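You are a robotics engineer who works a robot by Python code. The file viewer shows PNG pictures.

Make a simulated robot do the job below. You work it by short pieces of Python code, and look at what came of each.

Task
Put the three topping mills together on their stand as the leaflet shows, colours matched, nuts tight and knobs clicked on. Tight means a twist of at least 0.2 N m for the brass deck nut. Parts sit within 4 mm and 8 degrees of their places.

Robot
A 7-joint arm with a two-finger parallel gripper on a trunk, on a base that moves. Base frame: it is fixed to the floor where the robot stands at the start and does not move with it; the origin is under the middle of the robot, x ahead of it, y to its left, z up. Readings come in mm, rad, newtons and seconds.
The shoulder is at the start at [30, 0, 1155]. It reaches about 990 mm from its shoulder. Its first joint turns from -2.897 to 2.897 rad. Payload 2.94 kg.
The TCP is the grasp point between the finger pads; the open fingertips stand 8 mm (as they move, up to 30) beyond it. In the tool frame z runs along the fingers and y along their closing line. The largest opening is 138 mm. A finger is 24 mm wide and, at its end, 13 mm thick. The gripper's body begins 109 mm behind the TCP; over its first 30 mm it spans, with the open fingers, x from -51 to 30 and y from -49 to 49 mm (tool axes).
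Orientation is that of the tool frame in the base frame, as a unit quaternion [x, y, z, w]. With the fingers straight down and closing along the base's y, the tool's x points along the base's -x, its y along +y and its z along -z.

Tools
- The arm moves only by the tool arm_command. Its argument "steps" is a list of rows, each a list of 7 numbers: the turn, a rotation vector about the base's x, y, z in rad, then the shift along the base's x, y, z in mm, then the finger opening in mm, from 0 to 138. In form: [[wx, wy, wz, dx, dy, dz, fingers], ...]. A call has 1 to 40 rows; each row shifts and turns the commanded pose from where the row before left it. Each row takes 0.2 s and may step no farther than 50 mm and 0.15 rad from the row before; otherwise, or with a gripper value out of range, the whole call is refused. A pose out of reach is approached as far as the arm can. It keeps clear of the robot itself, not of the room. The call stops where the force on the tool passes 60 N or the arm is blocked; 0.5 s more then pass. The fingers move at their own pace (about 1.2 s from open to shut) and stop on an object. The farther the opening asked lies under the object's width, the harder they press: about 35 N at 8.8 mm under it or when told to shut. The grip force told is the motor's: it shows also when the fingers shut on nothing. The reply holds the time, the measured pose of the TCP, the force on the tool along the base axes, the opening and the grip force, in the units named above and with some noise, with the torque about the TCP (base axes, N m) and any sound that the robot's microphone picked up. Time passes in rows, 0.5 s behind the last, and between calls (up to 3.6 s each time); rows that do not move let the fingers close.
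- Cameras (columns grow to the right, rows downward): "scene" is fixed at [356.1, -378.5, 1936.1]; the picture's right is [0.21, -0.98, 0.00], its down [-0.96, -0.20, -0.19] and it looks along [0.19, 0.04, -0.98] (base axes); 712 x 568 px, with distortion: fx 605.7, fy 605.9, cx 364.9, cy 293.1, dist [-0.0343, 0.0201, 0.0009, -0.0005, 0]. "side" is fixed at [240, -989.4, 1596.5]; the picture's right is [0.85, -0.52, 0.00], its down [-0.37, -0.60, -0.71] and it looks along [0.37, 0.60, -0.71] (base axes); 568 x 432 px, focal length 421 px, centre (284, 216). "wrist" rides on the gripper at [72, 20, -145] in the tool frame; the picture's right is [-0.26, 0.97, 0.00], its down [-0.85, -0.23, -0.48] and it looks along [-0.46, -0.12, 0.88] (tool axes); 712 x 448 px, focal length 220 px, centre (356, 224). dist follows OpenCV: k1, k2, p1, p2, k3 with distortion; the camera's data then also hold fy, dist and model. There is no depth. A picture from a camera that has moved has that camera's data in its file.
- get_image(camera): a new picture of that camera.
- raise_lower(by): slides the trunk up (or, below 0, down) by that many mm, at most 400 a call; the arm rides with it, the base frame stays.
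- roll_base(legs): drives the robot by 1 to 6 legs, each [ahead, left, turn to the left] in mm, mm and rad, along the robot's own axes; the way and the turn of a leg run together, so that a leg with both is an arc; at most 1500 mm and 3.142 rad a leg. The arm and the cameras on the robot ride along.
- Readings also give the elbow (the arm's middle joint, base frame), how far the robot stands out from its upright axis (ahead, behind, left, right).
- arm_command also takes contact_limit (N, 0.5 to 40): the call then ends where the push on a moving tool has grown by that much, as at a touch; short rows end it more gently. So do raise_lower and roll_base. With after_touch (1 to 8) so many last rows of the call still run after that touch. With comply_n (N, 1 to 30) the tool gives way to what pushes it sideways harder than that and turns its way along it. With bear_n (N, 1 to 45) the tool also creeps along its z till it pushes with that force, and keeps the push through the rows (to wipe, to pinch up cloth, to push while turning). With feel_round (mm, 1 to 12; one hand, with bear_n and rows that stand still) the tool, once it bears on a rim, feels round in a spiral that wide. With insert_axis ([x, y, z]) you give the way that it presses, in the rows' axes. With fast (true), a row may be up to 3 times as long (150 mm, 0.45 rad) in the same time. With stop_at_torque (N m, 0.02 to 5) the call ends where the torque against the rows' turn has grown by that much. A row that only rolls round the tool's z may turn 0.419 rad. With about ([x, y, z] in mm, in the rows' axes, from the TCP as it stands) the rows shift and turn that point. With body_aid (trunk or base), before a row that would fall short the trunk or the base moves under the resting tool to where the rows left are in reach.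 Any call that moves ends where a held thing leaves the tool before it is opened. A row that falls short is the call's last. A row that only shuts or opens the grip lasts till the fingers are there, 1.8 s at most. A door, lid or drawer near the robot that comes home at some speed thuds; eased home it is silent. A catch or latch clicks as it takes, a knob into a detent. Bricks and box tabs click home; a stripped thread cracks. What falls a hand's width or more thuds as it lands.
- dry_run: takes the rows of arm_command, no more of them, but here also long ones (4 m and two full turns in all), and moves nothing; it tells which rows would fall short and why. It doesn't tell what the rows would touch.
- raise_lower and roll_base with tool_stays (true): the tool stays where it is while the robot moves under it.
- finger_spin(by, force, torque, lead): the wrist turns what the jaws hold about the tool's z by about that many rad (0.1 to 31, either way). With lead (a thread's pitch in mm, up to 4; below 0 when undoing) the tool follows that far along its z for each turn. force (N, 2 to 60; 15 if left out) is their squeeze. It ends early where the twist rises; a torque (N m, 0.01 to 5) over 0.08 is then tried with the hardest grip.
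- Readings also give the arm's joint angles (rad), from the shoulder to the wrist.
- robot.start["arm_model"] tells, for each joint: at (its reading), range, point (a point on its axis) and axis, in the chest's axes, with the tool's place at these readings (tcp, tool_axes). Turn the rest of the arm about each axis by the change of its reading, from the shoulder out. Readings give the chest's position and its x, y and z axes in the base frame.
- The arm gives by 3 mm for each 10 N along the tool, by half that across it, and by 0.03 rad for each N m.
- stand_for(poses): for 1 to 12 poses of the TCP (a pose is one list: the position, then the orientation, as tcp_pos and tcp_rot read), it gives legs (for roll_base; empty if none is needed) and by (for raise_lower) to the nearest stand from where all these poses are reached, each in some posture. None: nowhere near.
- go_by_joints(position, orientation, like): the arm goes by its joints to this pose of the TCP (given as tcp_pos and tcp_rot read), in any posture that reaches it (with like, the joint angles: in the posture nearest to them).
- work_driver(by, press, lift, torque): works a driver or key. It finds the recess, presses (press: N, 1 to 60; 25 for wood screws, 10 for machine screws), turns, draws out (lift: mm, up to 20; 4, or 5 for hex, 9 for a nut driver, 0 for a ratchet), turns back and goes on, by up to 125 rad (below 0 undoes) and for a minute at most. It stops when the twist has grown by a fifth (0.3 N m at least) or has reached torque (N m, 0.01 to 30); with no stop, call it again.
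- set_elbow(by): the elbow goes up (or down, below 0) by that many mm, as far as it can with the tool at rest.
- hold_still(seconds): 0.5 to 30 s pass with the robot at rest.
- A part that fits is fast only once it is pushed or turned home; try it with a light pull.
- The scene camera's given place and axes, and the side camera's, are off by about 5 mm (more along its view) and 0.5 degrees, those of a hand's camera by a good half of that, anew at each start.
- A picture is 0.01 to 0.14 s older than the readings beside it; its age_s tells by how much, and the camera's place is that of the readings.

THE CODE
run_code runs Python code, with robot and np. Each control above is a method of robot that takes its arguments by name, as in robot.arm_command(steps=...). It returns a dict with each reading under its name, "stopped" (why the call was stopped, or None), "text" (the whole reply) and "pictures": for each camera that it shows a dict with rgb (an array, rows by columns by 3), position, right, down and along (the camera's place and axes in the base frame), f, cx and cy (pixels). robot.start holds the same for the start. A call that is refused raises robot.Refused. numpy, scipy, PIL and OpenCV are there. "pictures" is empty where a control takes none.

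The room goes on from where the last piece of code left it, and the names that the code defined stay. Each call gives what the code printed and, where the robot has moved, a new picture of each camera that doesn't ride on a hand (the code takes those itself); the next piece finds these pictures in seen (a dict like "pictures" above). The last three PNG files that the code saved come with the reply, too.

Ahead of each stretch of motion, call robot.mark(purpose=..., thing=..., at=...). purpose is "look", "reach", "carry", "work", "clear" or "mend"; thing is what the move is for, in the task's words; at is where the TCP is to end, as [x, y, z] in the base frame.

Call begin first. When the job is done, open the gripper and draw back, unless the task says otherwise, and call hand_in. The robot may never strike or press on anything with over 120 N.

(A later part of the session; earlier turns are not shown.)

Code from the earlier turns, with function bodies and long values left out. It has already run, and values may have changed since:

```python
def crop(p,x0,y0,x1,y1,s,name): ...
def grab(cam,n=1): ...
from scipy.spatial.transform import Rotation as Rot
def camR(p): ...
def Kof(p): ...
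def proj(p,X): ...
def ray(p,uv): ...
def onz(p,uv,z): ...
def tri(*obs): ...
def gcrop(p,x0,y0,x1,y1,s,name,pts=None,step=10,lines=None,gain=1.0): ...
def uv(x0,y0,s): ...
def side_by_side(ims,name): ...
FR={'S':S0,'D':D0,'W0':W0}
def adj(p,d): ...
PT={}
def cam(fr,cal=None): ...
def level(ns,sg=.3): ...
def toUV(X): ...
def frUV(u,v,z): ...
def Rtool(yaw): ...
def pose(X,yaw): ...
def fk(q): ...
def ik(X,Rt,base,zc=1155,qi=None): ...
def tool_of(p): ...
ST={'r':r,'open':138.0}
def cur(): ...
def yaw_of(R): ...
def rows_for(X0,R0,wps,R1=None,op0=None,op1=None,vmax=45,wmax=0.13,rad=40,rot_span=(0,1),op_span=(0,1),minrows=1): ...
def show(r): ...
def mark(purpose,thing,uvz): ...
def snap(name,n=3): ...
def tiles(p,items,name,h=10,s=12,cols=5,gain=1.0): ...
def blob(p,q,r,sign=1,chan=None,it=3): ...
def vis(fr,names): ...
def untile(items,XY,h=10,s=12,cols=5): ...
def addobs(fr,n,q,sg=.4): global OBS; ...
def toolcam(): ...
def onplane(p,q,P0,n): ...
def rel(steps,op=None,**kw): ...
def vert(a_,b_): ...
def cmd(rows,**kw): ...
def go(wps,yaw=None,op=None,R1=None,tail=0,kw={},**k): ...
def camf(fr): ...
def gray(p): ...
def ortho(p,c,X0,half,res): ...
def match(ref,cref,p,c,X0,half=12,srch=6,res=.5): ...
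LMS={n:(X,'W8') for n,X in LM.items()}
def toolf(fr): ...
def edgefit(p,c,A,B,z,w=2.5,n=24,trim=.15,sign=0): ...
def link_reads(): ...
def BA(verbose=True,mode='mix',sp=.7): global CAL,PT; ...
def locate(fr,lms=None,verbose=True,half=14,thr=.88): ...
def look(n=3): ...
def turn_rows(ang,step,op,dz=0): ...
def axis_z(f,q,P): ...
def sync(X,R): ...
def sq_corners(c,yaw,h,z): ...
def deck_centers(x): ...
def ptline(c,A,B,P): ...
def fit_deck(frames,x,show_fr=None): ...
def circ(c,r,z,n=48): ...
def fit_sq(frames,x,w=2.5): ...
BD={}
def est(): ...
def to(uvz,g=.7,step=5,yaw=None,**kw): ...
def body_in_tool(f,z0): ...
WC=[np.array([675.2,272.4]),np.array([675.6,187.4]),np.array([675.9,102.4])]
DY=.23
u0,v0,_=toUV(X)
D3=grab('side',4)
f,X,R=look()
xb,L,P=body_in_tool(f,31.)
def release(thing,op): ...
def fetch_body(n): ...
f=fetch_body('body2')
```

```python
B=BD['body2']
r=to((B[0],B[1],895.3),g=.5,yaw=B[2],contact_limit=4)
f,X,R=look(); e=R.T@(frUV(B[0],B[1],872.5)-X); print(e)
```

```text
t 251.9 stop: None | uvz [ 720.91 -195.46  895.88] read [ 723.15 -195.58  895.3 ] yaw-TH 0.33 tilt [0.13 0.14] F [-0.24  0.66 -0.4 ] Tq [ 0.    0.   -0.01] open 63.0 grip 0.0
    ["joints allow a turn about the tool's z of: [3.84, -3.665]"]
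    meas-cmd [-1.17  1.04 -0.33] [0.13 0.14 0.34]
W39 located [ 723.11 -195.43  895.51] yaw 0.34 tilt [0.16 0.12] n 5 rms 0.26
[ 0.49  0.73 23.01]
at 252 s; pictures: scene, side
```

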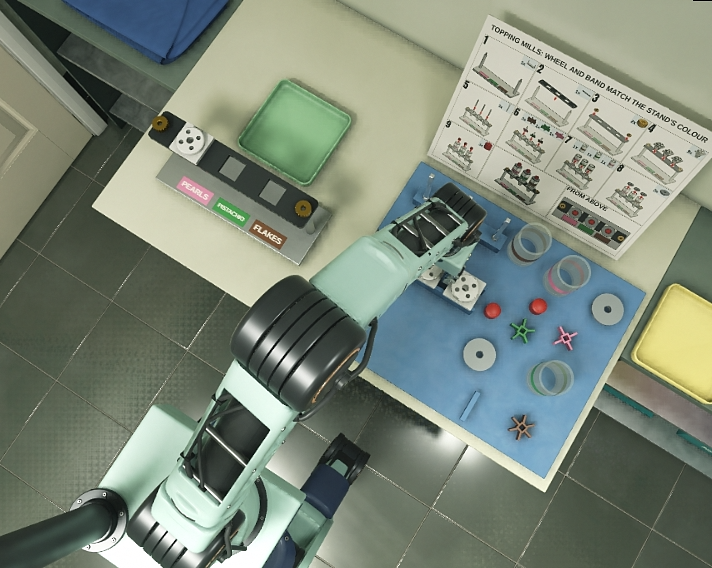

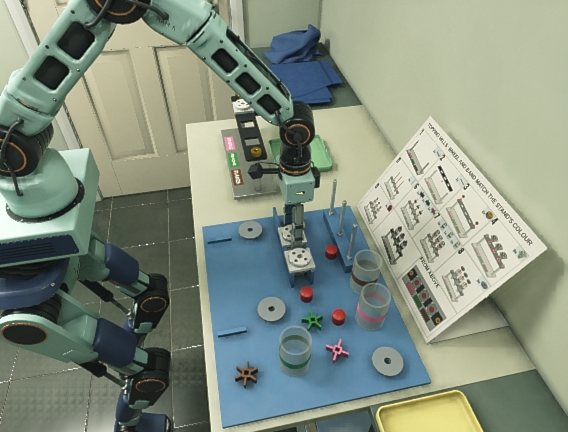

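```python
def blend(g=.5):
    ST['cmd']=ST['cmd']+g*(ST['LX']-ST['cmd'])
    ST['cmdR']=Rot.from_rotvec(g*Rot.from_matrix(ST['LR']@ST['cmdR'].T).as_rotvec()).as_matrix()@ST['cmdR']
def carry_body(n,k):
    LMS.pop(n,None)
    rel([(0,0,0)],op=39)
    f,X,R=look(); blend(); zf=X[2]-862.5; xb,L,P=body_in_tool(f,zf); print('in hand',xb)
    if ST['r']['opening']<47 or ST['r']['opening']>53: print('BAD GRIP'); return f,xb
    mark('carry','mill body',(*WC[k],939.5+xb[3]))
    u0,v0,_=toUV(X)
    go([(u0,v0,1055),(WC[k][0]+xb[0],WC[k][1]-xb[1],1065),(WC[k][0]+xb[0],WC[k][1]-xb[1],1003)],yaw=DY+xb[2],rad=[55,30])
    f,X,R=look(); xb,L,P=body_in_tool(f,xb[3]); print('in hand',xb,'off',np.r_[WC[k],0]-toUV(X+R@[xb[0],xb[1],50]))
    gcrop(FR[f],200,100,520,300,4,'a.png',lines=L)
    return f,xb
f,xb=carry_body('body2',1)
```

```text
t 252.7 stop: None | uvz [ 720.82 -195.51  896.09] read [ 723.02 -195.52  895.4 ] yaw-TH 0.32 tilt [0.13 0.13] F [-0.31 -0.32  0.4 ] Tq [ 0.03 -0.04 -0.01] open 49.9 grip 34.3
    ['mean force: [-0.13, 0.25, 0.04]', "joints allow a turn about the tool's z of: [3.84, -3.665]"]
    meas-cmd [-1.26  1.   -0.12] [0.13 0.13 0.33]
W40 located [ 723.06 -195.32  895.79] yaw 0.32 tilt [0.16 0.11] n 5 rms 0.18
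in hand [ 0.48 -0.21  0.21 32.2 ]
t 256.4 stop: None | uvz [ 674.    186.85 1002.41] read [ 674.48  187.08 1001.  ] yaw-TH 0.30 tilt [-0.04 -0.07] F [ 0.17 -0.47  0.  ] Tq [-0.03 -0.01  0.  ] open 49.9 grip 34.1
    ["joints allow a turn about the tool's z of: [3.142, -4.189]"]
    meas-cmd [-2.08 -0.75 -0.59] [-0.04 -0.07 -0.14]
W41 located [ 675.2   187.36 1001.23] yaw 0.32 tilt [-0.04 -0.1 ] n 13 rms 0.07
in hand [ 1.26 -0.03  0.11 31.09] off [   1.58    0.1  -951.23]
at 256 s; pictures: scene, side, a.png
```

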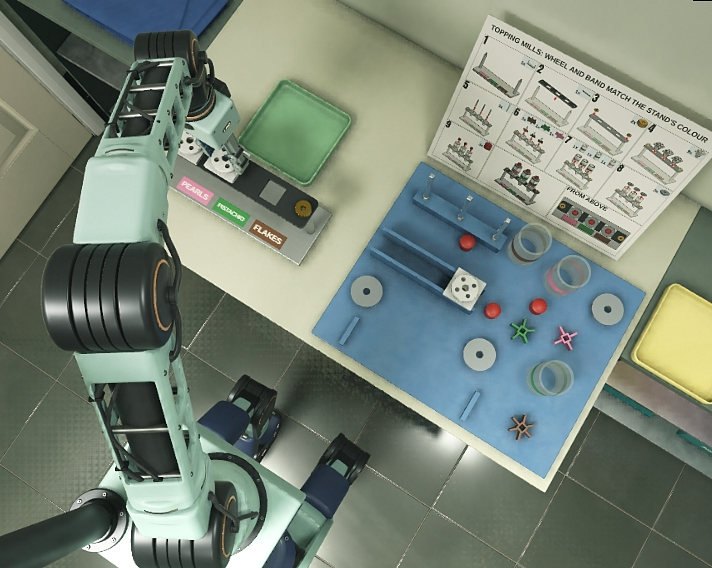

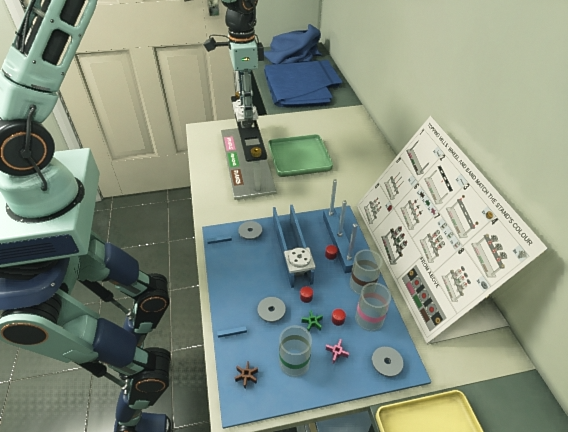

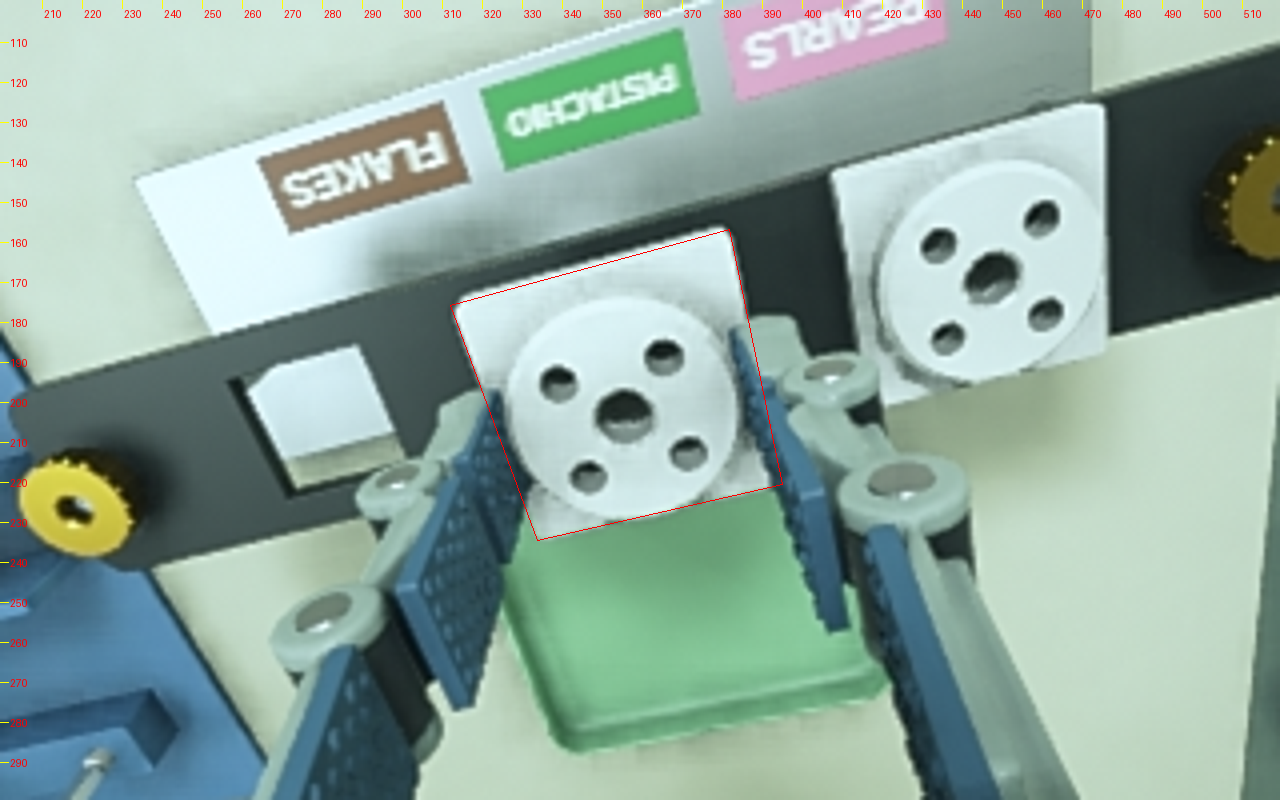

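```python
def seat_body(du,dv,zf):
    dz=ST['LX'][2]-(939+zf); n=int((dz-6)//5); rest=dz-5*n+3
    r=rel([(du,dv,-5)]+[(0,0,-5)]*(n-1)+[(0,0,-rest/3)]*3,contact_limit=5)
    f,X,R=look(); xb,L,P=body_in_tool(f,zf); print(xb); print('flange top',toUV(X+R@[xb[0],xb[1],xb[3]]))
    gcrop(FR[f],200,100,520,300,4,'a.png',lines=L)
    return X[2]-zf
zt=seat_body(0.8,0.1,32.2)
if zt<941.3:
    release('mill body',63)
    f=fetch_body('body3')
```

```text
t 258.5 stop: stopped in row 7: the force on the tool changed by as much as was asked; the commanded pose now lies on the row's line, as far along as the tool got | uvz [675.35 188.37 972.78] read [676.25 188.36 972.4 ] yaw-TH 0.35 tilt [0.02 0.01] F [0.4  0.36 0.5 ] Tq [ 0.04  0.   -0.01] open 49.9 grip 34.6
    ["joints allow a turn about the tool's z of: [3.142, -4.189]", "stopped in row 7: the force on the tool changed by as much as was asked; the commanded pose now lies on the row's line, as far along as the tool got"]
    meas-cmd [0. 0. 0.] [0. 0. 0.]
W42 located [676.63 188.57 972.06] yaw 0.34 tilt [-0.   -0.04] n 14 rms 0.07
[ 1.23 -0.05  0.16 31.13]
flange top [675.43 188.51 940.93]
t 259.1 stop: None | uvz [678.74 189.04 972.47] read [677.5  189.02 972.2 ] yaw-TH 0.46 tilt [-0.07 -0.04] F [-0.77  0.36 -0.5 ] Tq [ 0.01 -0.01 -0.02] open 62.9 grip 0.0
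    ['mean force: [0.0, -0.26, 0.04]', "joints allow a turn about the tool's z of: [3.142, -4.189]"]
    meas-cmd [2.11 0.47 0.41] [-0.07  0.    0.11]
t 262.6 stop: None | uvz [ 721.79 -269.33  909.1 ] read [ 723.42 -268.97  909.  ] yaw-TH 0.32 tilt [-0.01 -0.  ] F [0.17 0.7  0.2 ] Tq [ 0.01 -0.02 -0.01] open 62.9 grip 0.0
    ["joints allow a turn about the tool's z of: [4.014, -3.491]"]
    meas-cmd [-0.97  0.46  1.1 ] [-0.01 -0.    0.22]
W43 located [ 723.13 -268.79  910.15] yaw 0.30 tilt [0.03 0.  ] n 5 rms 0.17
[ 0.39 -1.02 37.65]
at 263 s; pictures: scene, side, a.png
```

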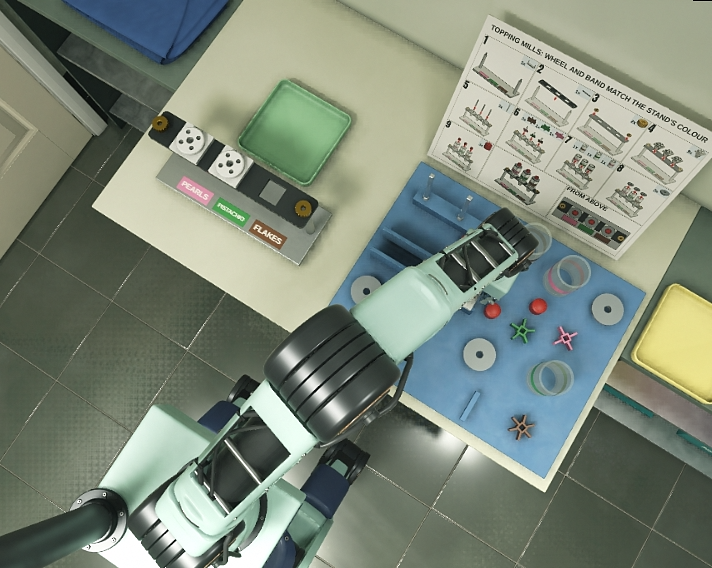

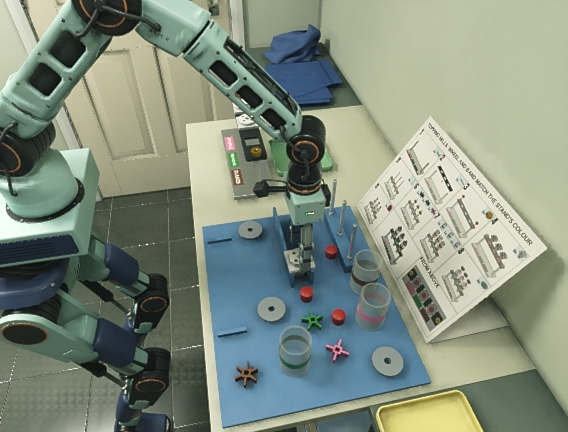

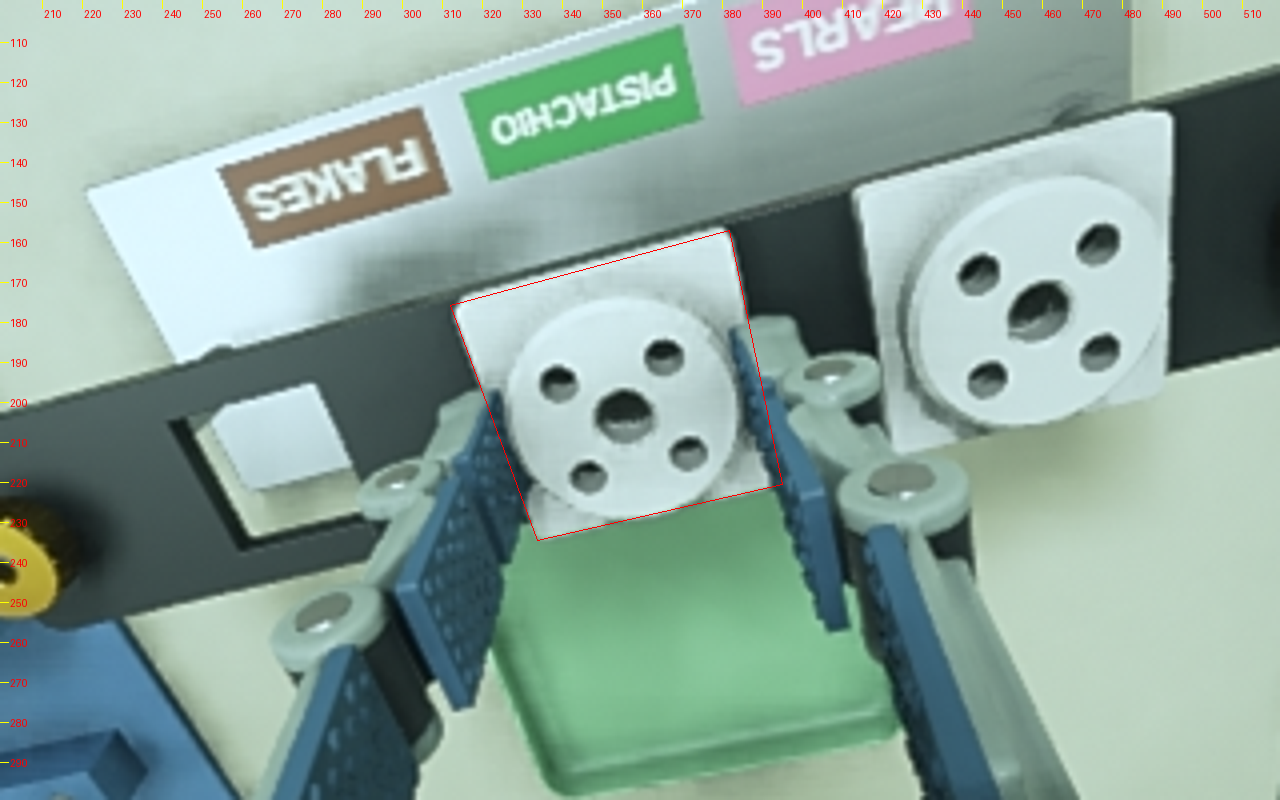

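```python
B=BD['body3']
r=to((B[0],B[1],895.3),g=.4,yaw=B[2],contact_limit=4)
f,X,R=look(); e=R.T@(frUV(B[0],B[1],872.5)-X); print(e)
if r['stopped'] is None and abs(e[0])<2.5 and abs(e[1])<2.5 and 21<e[2]<24.5:
    f,xb=carry_body('body3',2)
```

```text
t 263.6 stop: None | uvz [ 722.13 -271.65  894.56] read [ 723.57 -270.83  892.4 ] yaw-TH 0.32 tilt [-0.05 -0.11] F [ 0.43  0.58 -0.3 ] Tq [-0.01 -0.01 -0.02] open 62.9 grip 0.1
    ["joints allow a turn about the tool's z of: [4.014, -3.491]"]
    meas-cmd [-0.47 -1.46  1.41] [-0.05 -0.11  0.3 ]
W44 located [ 722.78 -270.91  893.6 ] yaw 0.33 tilt [-0.05 -0.11] n 3 rms 0.07
[ 0.06  1.14 21.1 ]
t 264.4 stop: None | uvz [ 722.45 -271.08  894.59] read [ 723.86 -271.04  892.5 ] yaw-TH -0.17 tilt [0.01 0.01] F [ 0.55 -0.33 -0.4 ] Tq [-0.01  0.01  0.01] open 50.1 grip 34.6
    ['mean force: [0.02, 0.22, 0.07]', "joints allow a turn about the tool's z of: [4.014, -3.491]"]
    meas-cmd [-0.15 -0.89  1.44] [ 0.01  0.01 -0.19]
W45 located [ 723.27 -271.06  894.  ] yaw -0.17 tilt [-0.01 -0.  ] n 3 rms 0.08
in hand [ 0.6  -0.21 -0.08 31.31]
t 268.1 stop: None | uvz [ 675.67  100.4  1005.2 ] read [ 676.81  100.08 1002.4 ] yaw-TH 0.32 tilt [-0.21  0.05] F [ 0.18  0.38 -0.8 ] Tq [ 0.01 -0.01 -0.03] open 50.1 grip 34.1
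    ["joints allow a turn about the tool's z of: [3.316, -4.189]"]
    meas-cmd [-0.83 -2.21  2.2 ] [-0.21  0.05  0.17]
W46 located [ 676.38  100.75 1003.  ] yaw 0.24 tilt [-0.31  0.08] n 11 rms 0.14
in hand [ 1.38 -0.07 -0.18 30.27] off [   0.96    1.99 -953.  ]
at 268 s; pictures: scene, side, a.png
```

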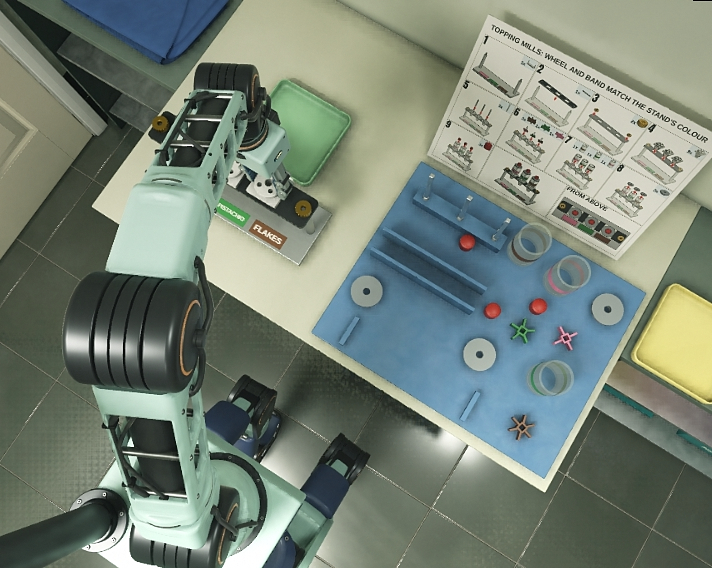

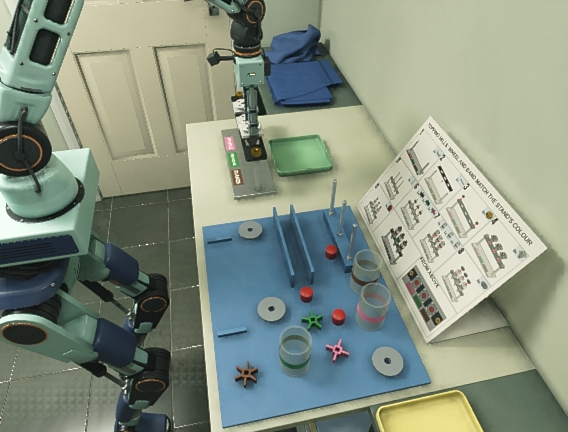

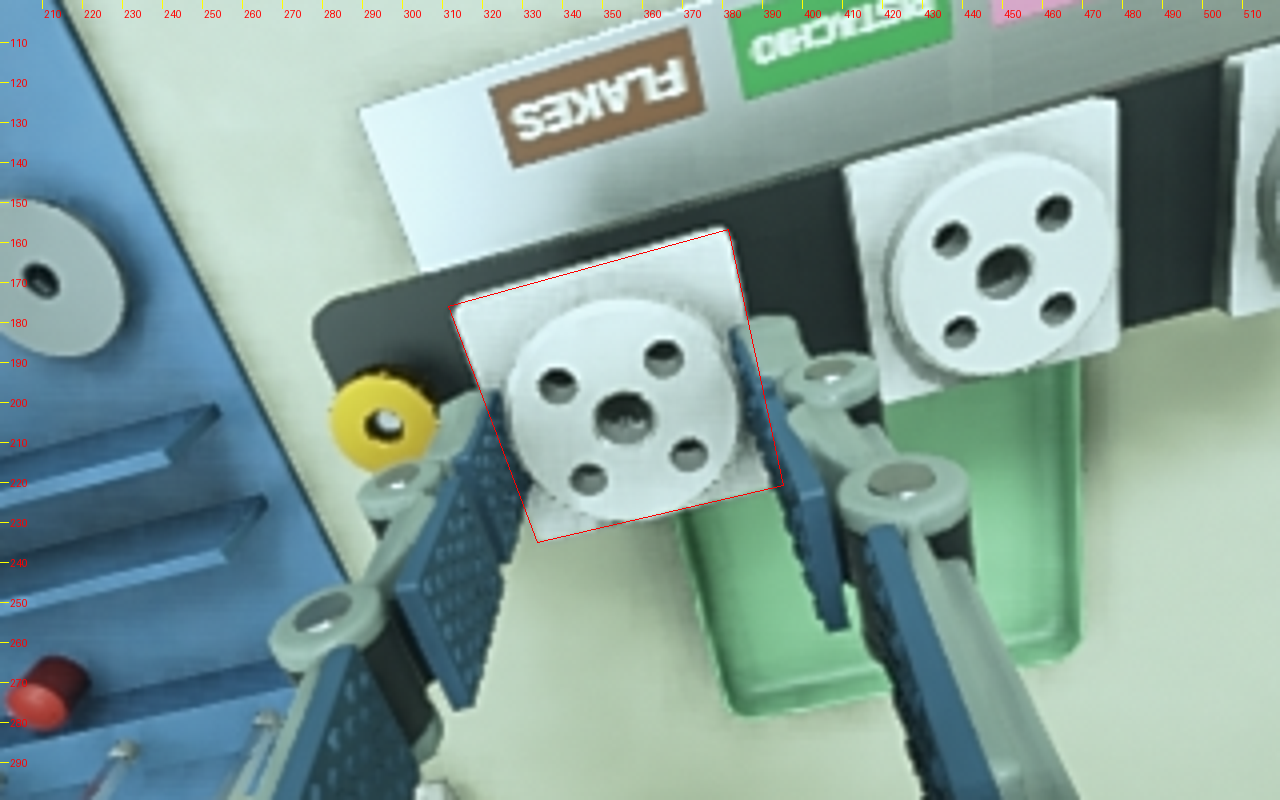

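```python
zt=seat_body(0.3,1.4,31.3); print(zt)
```

```text
t 270.4 stop: stopped in row 8: the force on the tool changed by as much as was asked; the commanded pose now lies on the row's line, as far along as the tool got | uvz [676.31 102.76 971.25] read [676.98 103.44 970.3 ] yaw-TH 0.25 tilt [-0.24  0.11] F [-0.97 -0.56  0.9 ] Tq [ 0.01 -0.02 -0.04] open 50.1 grip 34.7
    ["joints allow a turn about the tool's z of: [3.316, -4.189]", "stopped in row 8: the force on the tool changed by as much as was asked; the commanded pose now lies on the row's line, as far along as the tool got"]
    meas-cmd [0. 0. 0.] [0. 0. 0.]
W47 located [676.17 103.55 970.98] yaw 0.23 tilt [-0.29  0.12] n 12 rms 0.13
[ 2.91 -0.21 -0.21 27.41]
flange top [673.21 103.19 943.58]
939.6804493312696
at 270 s; pictures: scene, side, a.png
```

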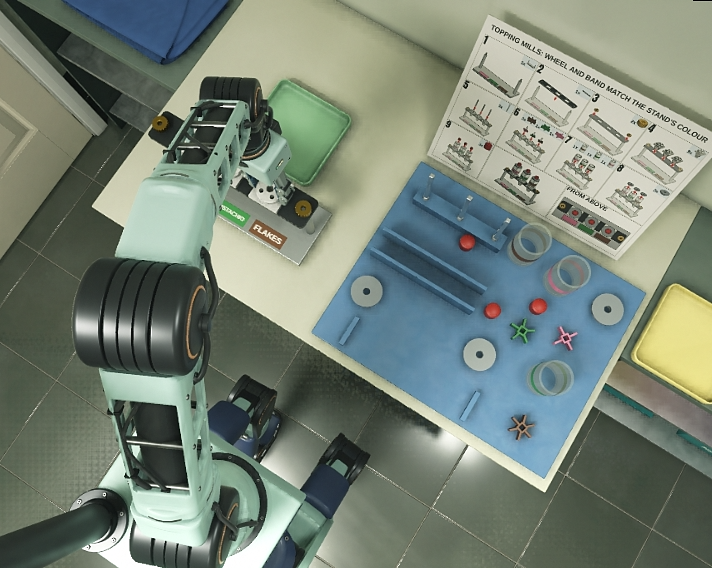

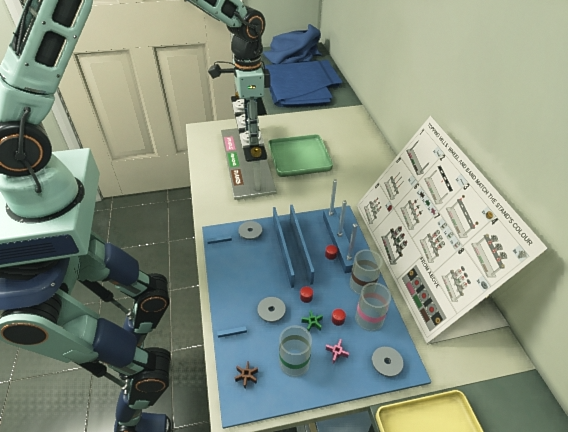

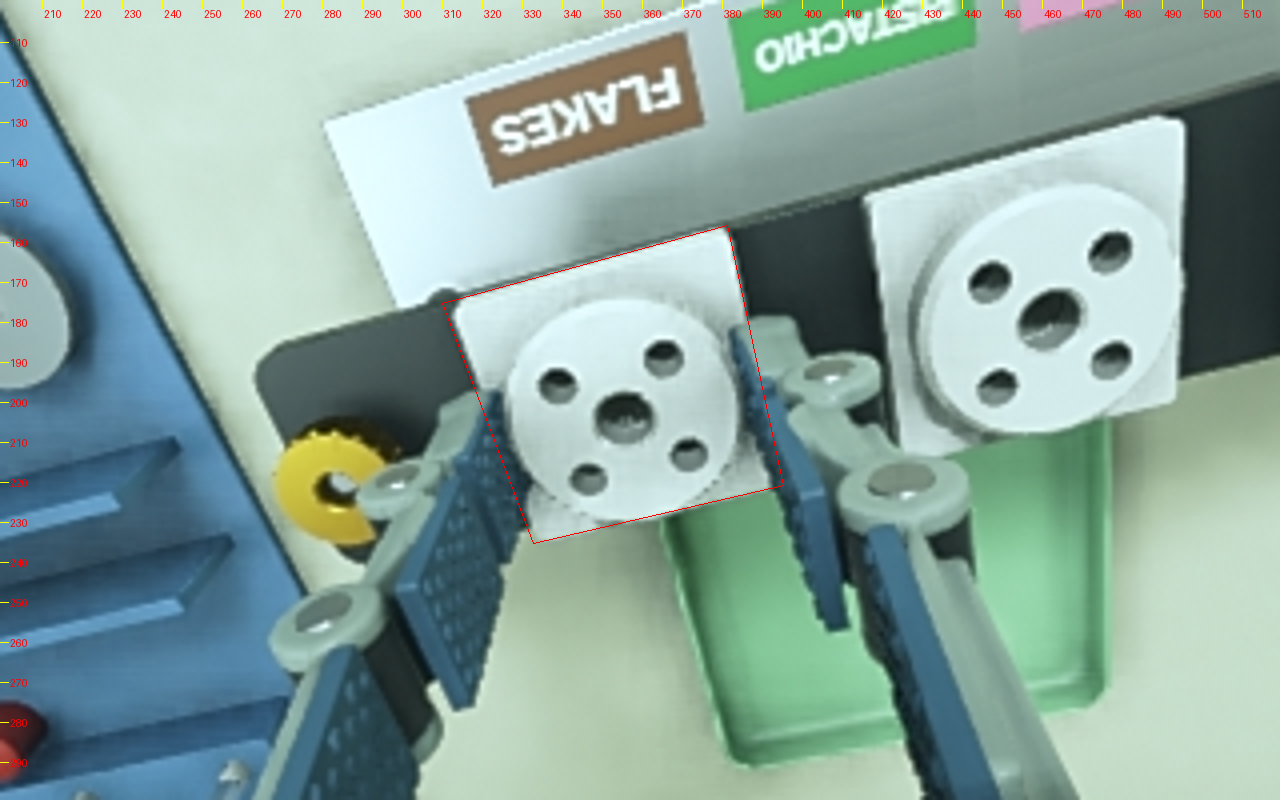

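```python
release('mill body',63)
def fetch_shaft(n,zc=1010):
    t=toUV(PT[n]); u0,v0,z0=toUV(ST['cmd']); mark('reach','shaft',(t[0],t[1],948))
    go([(u0,v0,zc),(t[0],t[1],max(1015,zc-40)),(t[0],t[1],962)],yaw=0.1,op=30,rad=[25,30],op_span=(.1,.8))
    f,X,R=look(); print(R.T@(PT[n]-X)); return f
f=fetch_shaft('sh1top')
crop(FR[f],0,0,712,448,1.5,'a.png')
gcrop(FR[f],320,150,400,240,11,'b.png',gain=1.3,pts=proj(camf(f),[PT['sh1top'],PT['sh1col']]))
```

```text
t 271.0 stop: None | uvz [676.23 102.66 971.24] read [676.92 103.31 970.2 ] yaw-TH 0.25 tilt [-0.23  0.11] F [-0.63 -0.02  0.2 ] Tq [-0.01  0.02  0.02] open 62.8 grip 0.1
    ['mean force: [-0.09, -0.23, 0.23]', "joints allow a turn about the tool's z of: [3.316, -4.189]"]
    meas-cmd [ 0.06 -0.89  0.26] [ 0.06 -0.01  0.01]
t 273.6 stop: None | uvz [ 841.26 -119.69  963.36] read [ 841.36 -118.16  962.3 ] yaw-TH 0.52 tilt [-0.04 -0.43] F [ 0.23 -0.34 -0.4 ] Tq [-0.03 -0.01  0.  ] open 30.0 grip 0.1
    ["joints allow a turn about the tool's z of: [3.316, -3.491]"]
    meas-cmd [-0.94 -0.41  1.36] [-0.04 -0.43  0.42]
W48 located [ 840.32 -119.    962.92] yaw 0.48 tilt [-0.05 -0.41] n 4 rms 0.04
[-1.77 -0.28 15.  ]
at 274 s; pictures: scene, side, a.png, b.png
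```

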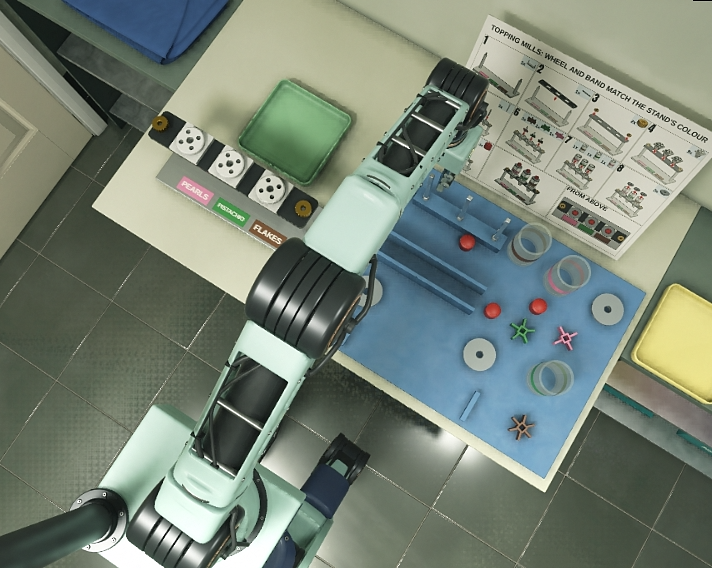

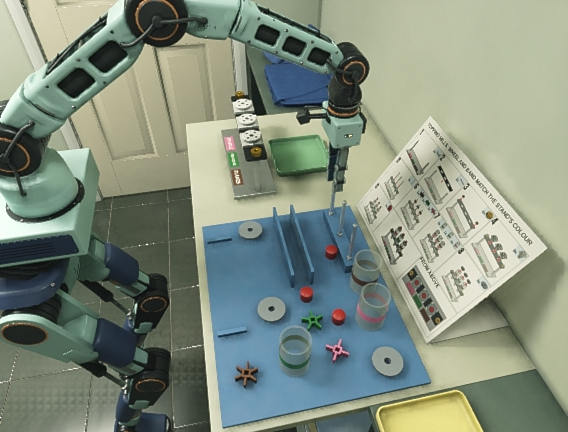

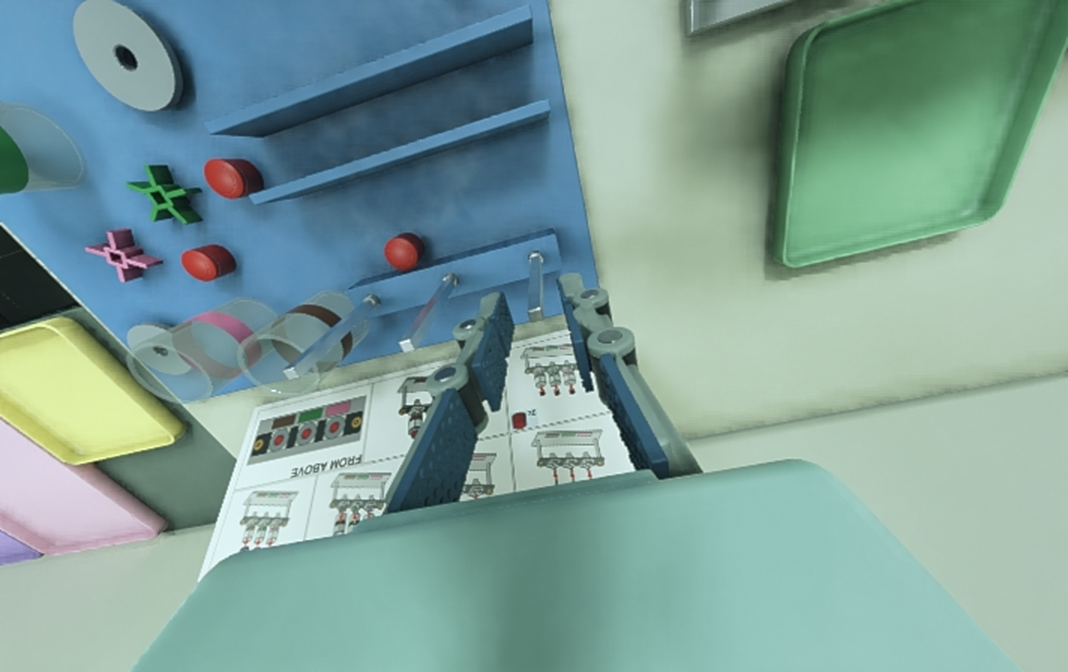

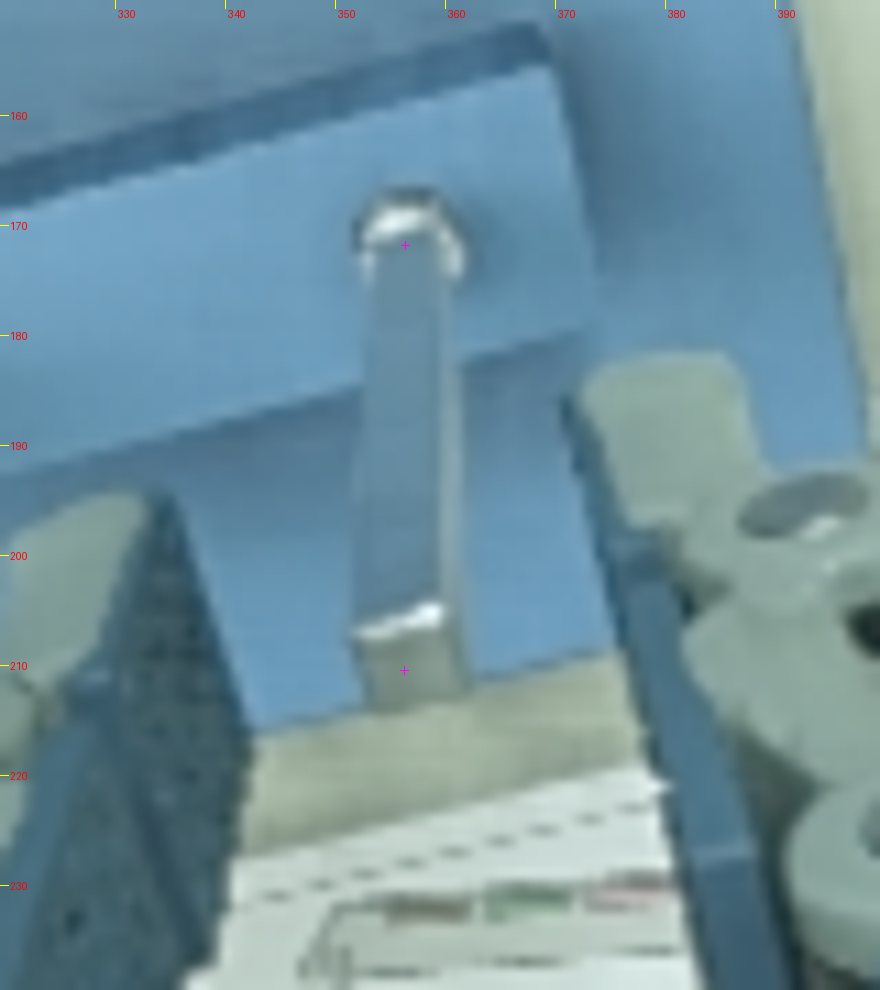

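```python
t=toUV(PT['sh1top'])
to((t[0]-.3,t[1]+.3,948),g=.5,yaw=0.1,step=7)
f,X,R=look(); print(R.T@(PT['sh1top']-X))
rel([(0,0,0)],op=0)
f,X,R=look(); blend(); print(R.T@(PT['sh1top']-X), R.T@(PT['sh1col']-X))
gcrop(FR[f],320,150,400,240,11,'b.png',gain=1.3,pts=proj(camf(f),[PT['sh1top'],PT['sh1col']]))
```

```text
t 274.7 stop: None | uvz [ 840.69 -120.08  948.33] read [ 841.97 -119.85  947.  ] yaw-TH 0.02 tilt [-0.07 -0.4 ] F [0.19 0.07 0.1 ] Tq [-0.02  0.   -0.02] open 30.0 grip 0.0
    ["joints allow a turn about the tool's z of: [3.316, -3.491]"]
    meas-cmd [-2.3  -0.82  1.25] [-0.07 -0.4   0.11]
W49 located [ 841.44 -119.47  947.1 ] yaw -0.01 tilt [-0.05 -0.42] n 4 rms 0.05
[-0.76  0.2  -0.83]
t 275.4 stop: None | uvz [ 841.17 -120.47  947.99] read [ 842.05 -119.18  947.4 ] yaw-TH -0.12 tilt [-0.07 -0.37] F [0.5  0.08 0.  ] Tq [-0.   -0.02 -0.02] open 8.2 grip 34.8
    ['mean force: [0.03, 0.09, -0.07]', "joints allow a turn about the tool's z of: [3.316, -3.491]"]
    meas-cmd [-1.82 -1.21  0.91] [-0.07 -0.37 -0.03]
W50 located [ 841.45 -119.4   947.77] yaw -0.12 tilt [-0.06 -0.36] n 4 rms 0.04
[-0.75  0.12 -0.16] [  0.7    0.17 109.97]
at 275 s; pictures: scene, side, b.png
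```

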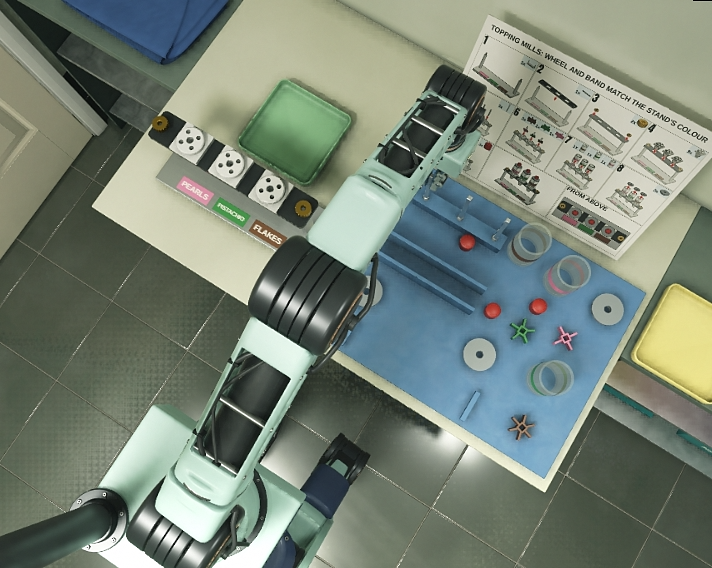

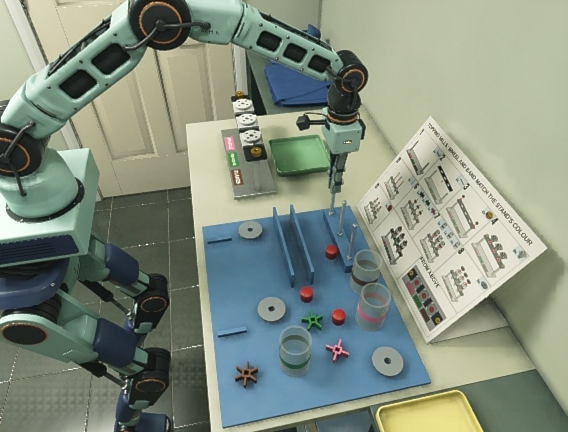

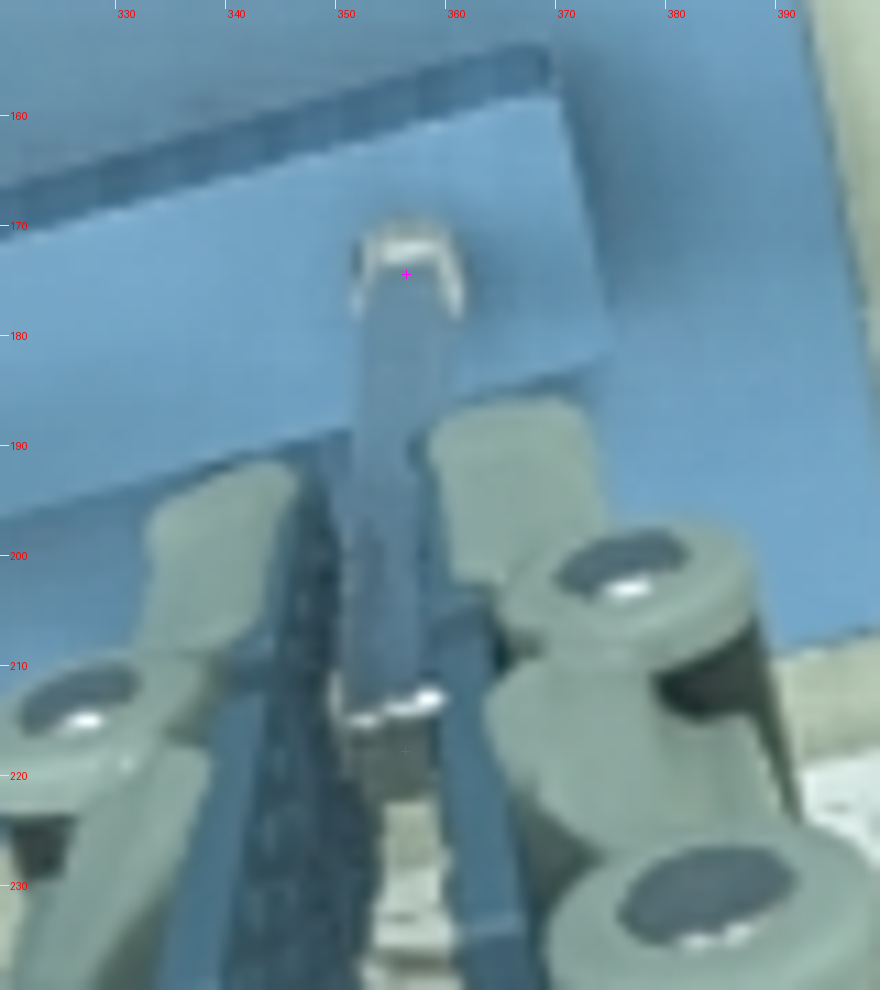

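```python
MC=[np.array([675.1,272.2]),np.array([675.6,187.9]),np.array([675.8,102.9])]
def carry_shaft(k):
    u0,v0,_=toUV(ST['cmd']); mark('carry','shaft',(*MC[k],1060))
    go([(u0,v0,1040),(u0-60,v0+100,1135),(MC[k][0]+.5,MC[k][1],1140),(MC[k][0]+.5,MC[k][1],1103)],yaw=0.2,rad=[45,60,20])
    return look()
f,X,R=carry_shaft(0)
crop(FR[f],0,0,712,448,1.5,'a.png')
gcrop(FR[f],325,135,390,225,11,'b.png',gain=1.,step=5)
D3=grab('side',4); gcrop(D3,215,30,275,125,9,'c.png')
```

```text
t 279.1 stop: None | uvz [ 677.86  269.78 1105.23] read [ 677.11  270.66 1104.3 ] yaw-TH 0.33 tilt [0.19 0.01] F [0.27 0.42 0.3 ] Tq [ 0.03 -0.01 -0.03] open 8.2 grip 34.9
    ["joints allow a turn about the tool's z of: [2.443, -4.014]"]
    meas-cmd [ 2.26 -2.42  2.23] [0.19 0.01 0.13]
W51 located [ 677.38  271.33 1104.36] yaw 0.38 tilt [0.23 0.  ] n 11 rms 0.06
at 279 s; pictures: scene, side, a.png, b.png, c.png
```

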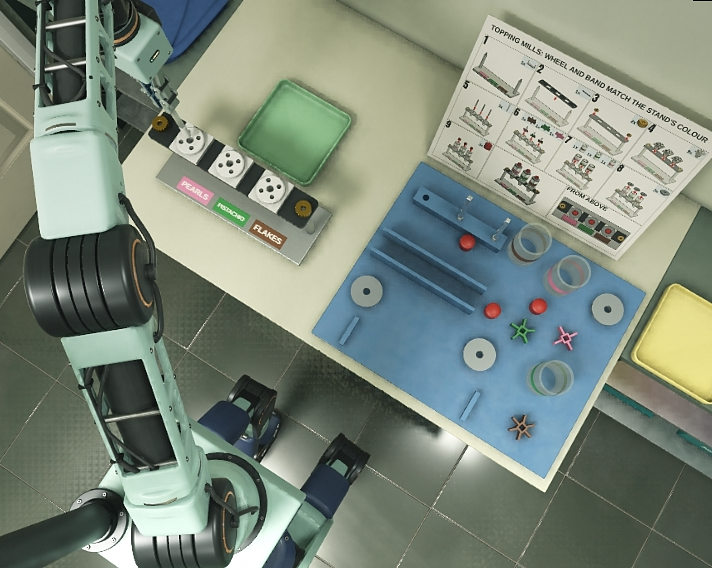

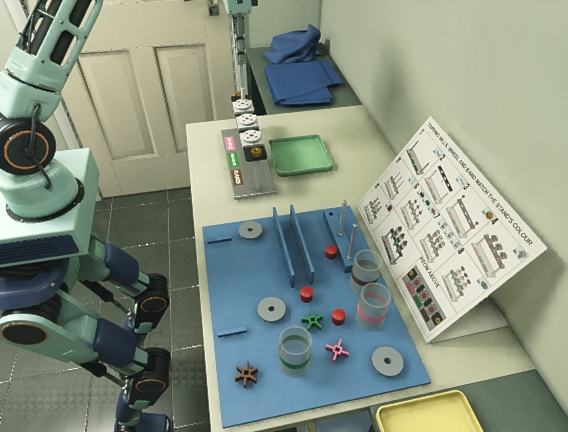

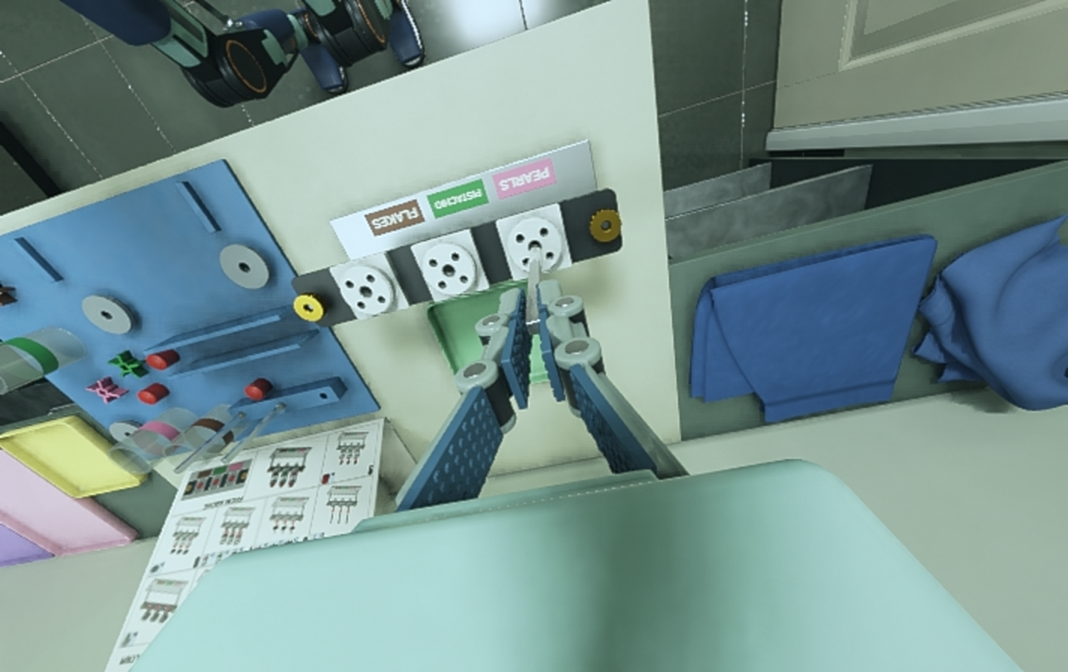

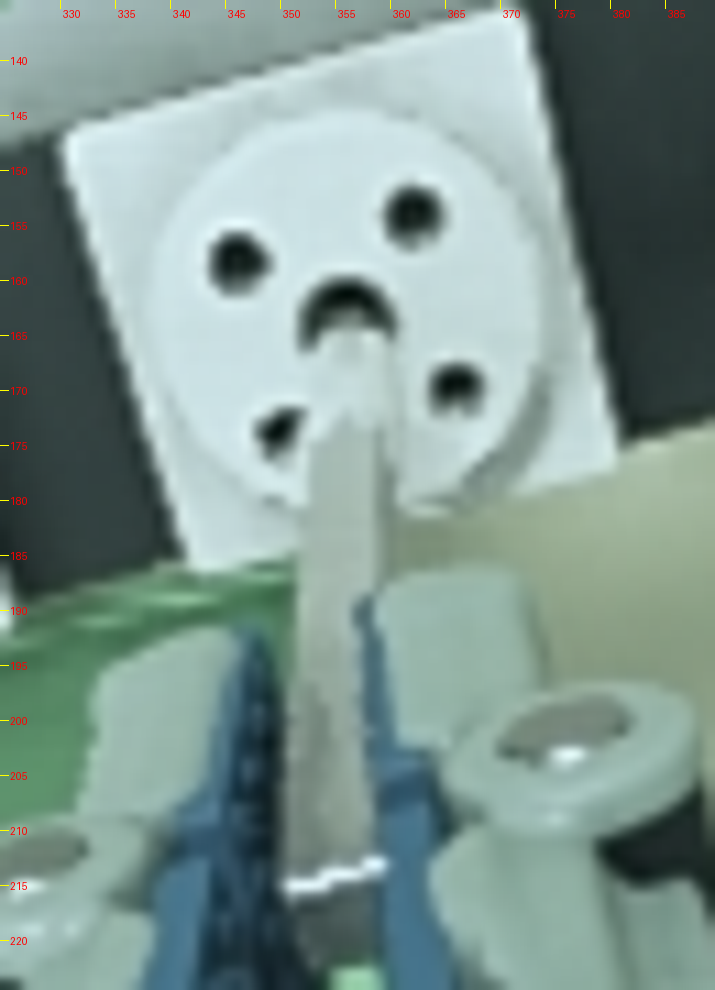

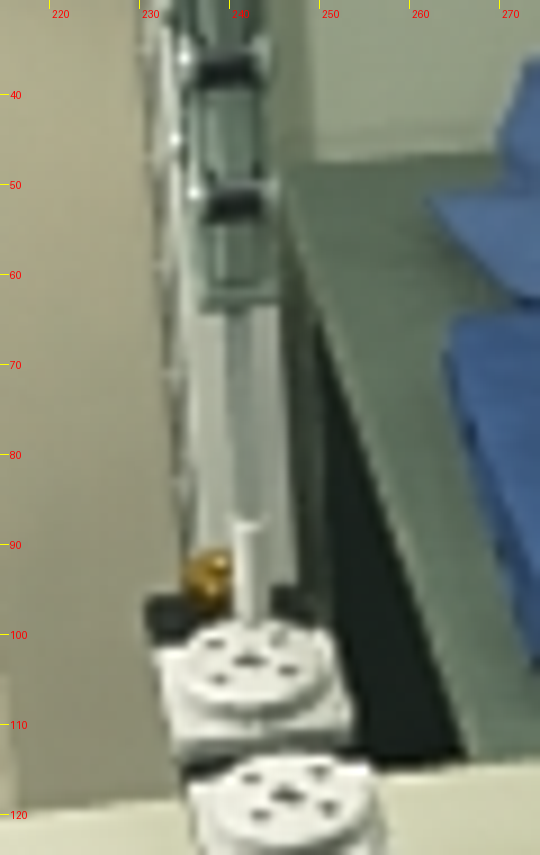

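```python
ZD=949.7
def hole_center(f,k):
    c=camf(f); out=[]
    for a_,b_ in [(-1,-1),(1,-1),(1,1),(-1,1)]:
        q=proj(c,frUV(MC[k][0]+a_*11.3,MC[k][1]+b_*11.3,ZD))[0]; rr=np.linalg.norm(proj(c,frUV(MC[k][0]+a_*11.3,MC[k][1]+b_*11.3+6.5,ZD))[0]-q)
        q2=blob(FR[f],q,rr); out.append(toUV(onz(c,q2,ZD))[:2]-[a_*11.3,b_*11.3])
    return np.array(out)
for ff in ['W51','W46','W47','W41','W42']:
    for k in range(3):
        if ff in('W46','W47') and k==2 or ff in('W41','W42') and k>0: continue
        h=hole_center(ff,k); print(ff,k,h.mean(0),h.std(0))
tc=toolcam()
print('bottom near edge',onplane(tc,(356.3,164.4),[0,0,140],[0,0,1]),'pred',proj(tc,[[1.1+5.5,.2,140],[1.1,.2,140],[.7,.17,110]]))
print(toUV(X+R@[1.1,.2,140]))
print(proj(cam('D'),[X+R@[1.1,.2,140],X+R@[.7,.2,110],frUV(*MC[0],ZD)]))
```

```text
W51 0 [675.03 271.74] [0.59 0.28]
W51 1 [676.17 188.21] [0.38 0.36]
W51 2 [675.2  103.06] [0.3  0.29]
W46 0 [675.14 272.16] [0.37 0.31]
W46 1 [676.12 188.45] [0.36 0.34]
W47 0 [675.28 272.04] [0.36 0.35]
W47 1 [676.17 188.5 ] [0.39 0.33]
W41 0 [675.08 272.14] [0.36 0.29]
W42 0 [675.08 272.18] [0.37 0.35]
bottom near edge [  5.23   1.04 140.  ] pred [[355.39 163.53]
 [356.51 167.67]
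 [356.48 174.41]]
[676.26 272.08 964.36]
[[242.64  98.07]
 [242.15  88.69]
 [242.54 102.56]]
at 279 s; pictures: none, as the robot has not moved
```

```python
MC=[np.array([675.12,272.1]),np.array([676.15,188.45]),np.array([675.3,103.2])]
r=rel([(-1.2,0.1,-4),(0,0,-4),(0,0,-3),(0,0,-3),(0,0,-3)]+[(0,0,-5)]*7,contact_limit=4)
f,X,R=look(); print(toUV(X+R@[1.,.2,140]))
D3=grab('side',4)
side_by_side([gcrop(FR[f],325,135,390,225,9,None,gain=1.,step=5),gcrop(D3,215,30,275,125,9,None)],'a.png')
```

```text
t 282.2 stop: stopped in row 12: the force on the tool changed by as much as was asked; the commanded pose now lies on the row's line, as far along as the tool got | uvz [ 673.83  271.92 1054.65] read [ 672.9   272.01 1054.8 ] yaw-TH 0.36 tilt [ 0.18 -0.01] F [0.05 0.44 0.4 ] Tq [0.02 0.02 0.03] open 8.2 grip 35.0
    ["joints allow a turn about the tool's z of: [2.618, -4.189]", "stopped in row 12: the force on the tool changed by as much as was asked; the commanded pose now lies on the row's line, as far along as the tool got"]
    meas-cmd [0. 0. 0.] [0. 0. 0.]
W52 located [ 674.    272.14 1054.49] yaw 0.40 tilt [ 0.18 -0.02] n 12 rms 0.08
[673.04 272.78 914.49]
at 282 s; pictures: scene, side, a.png
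```

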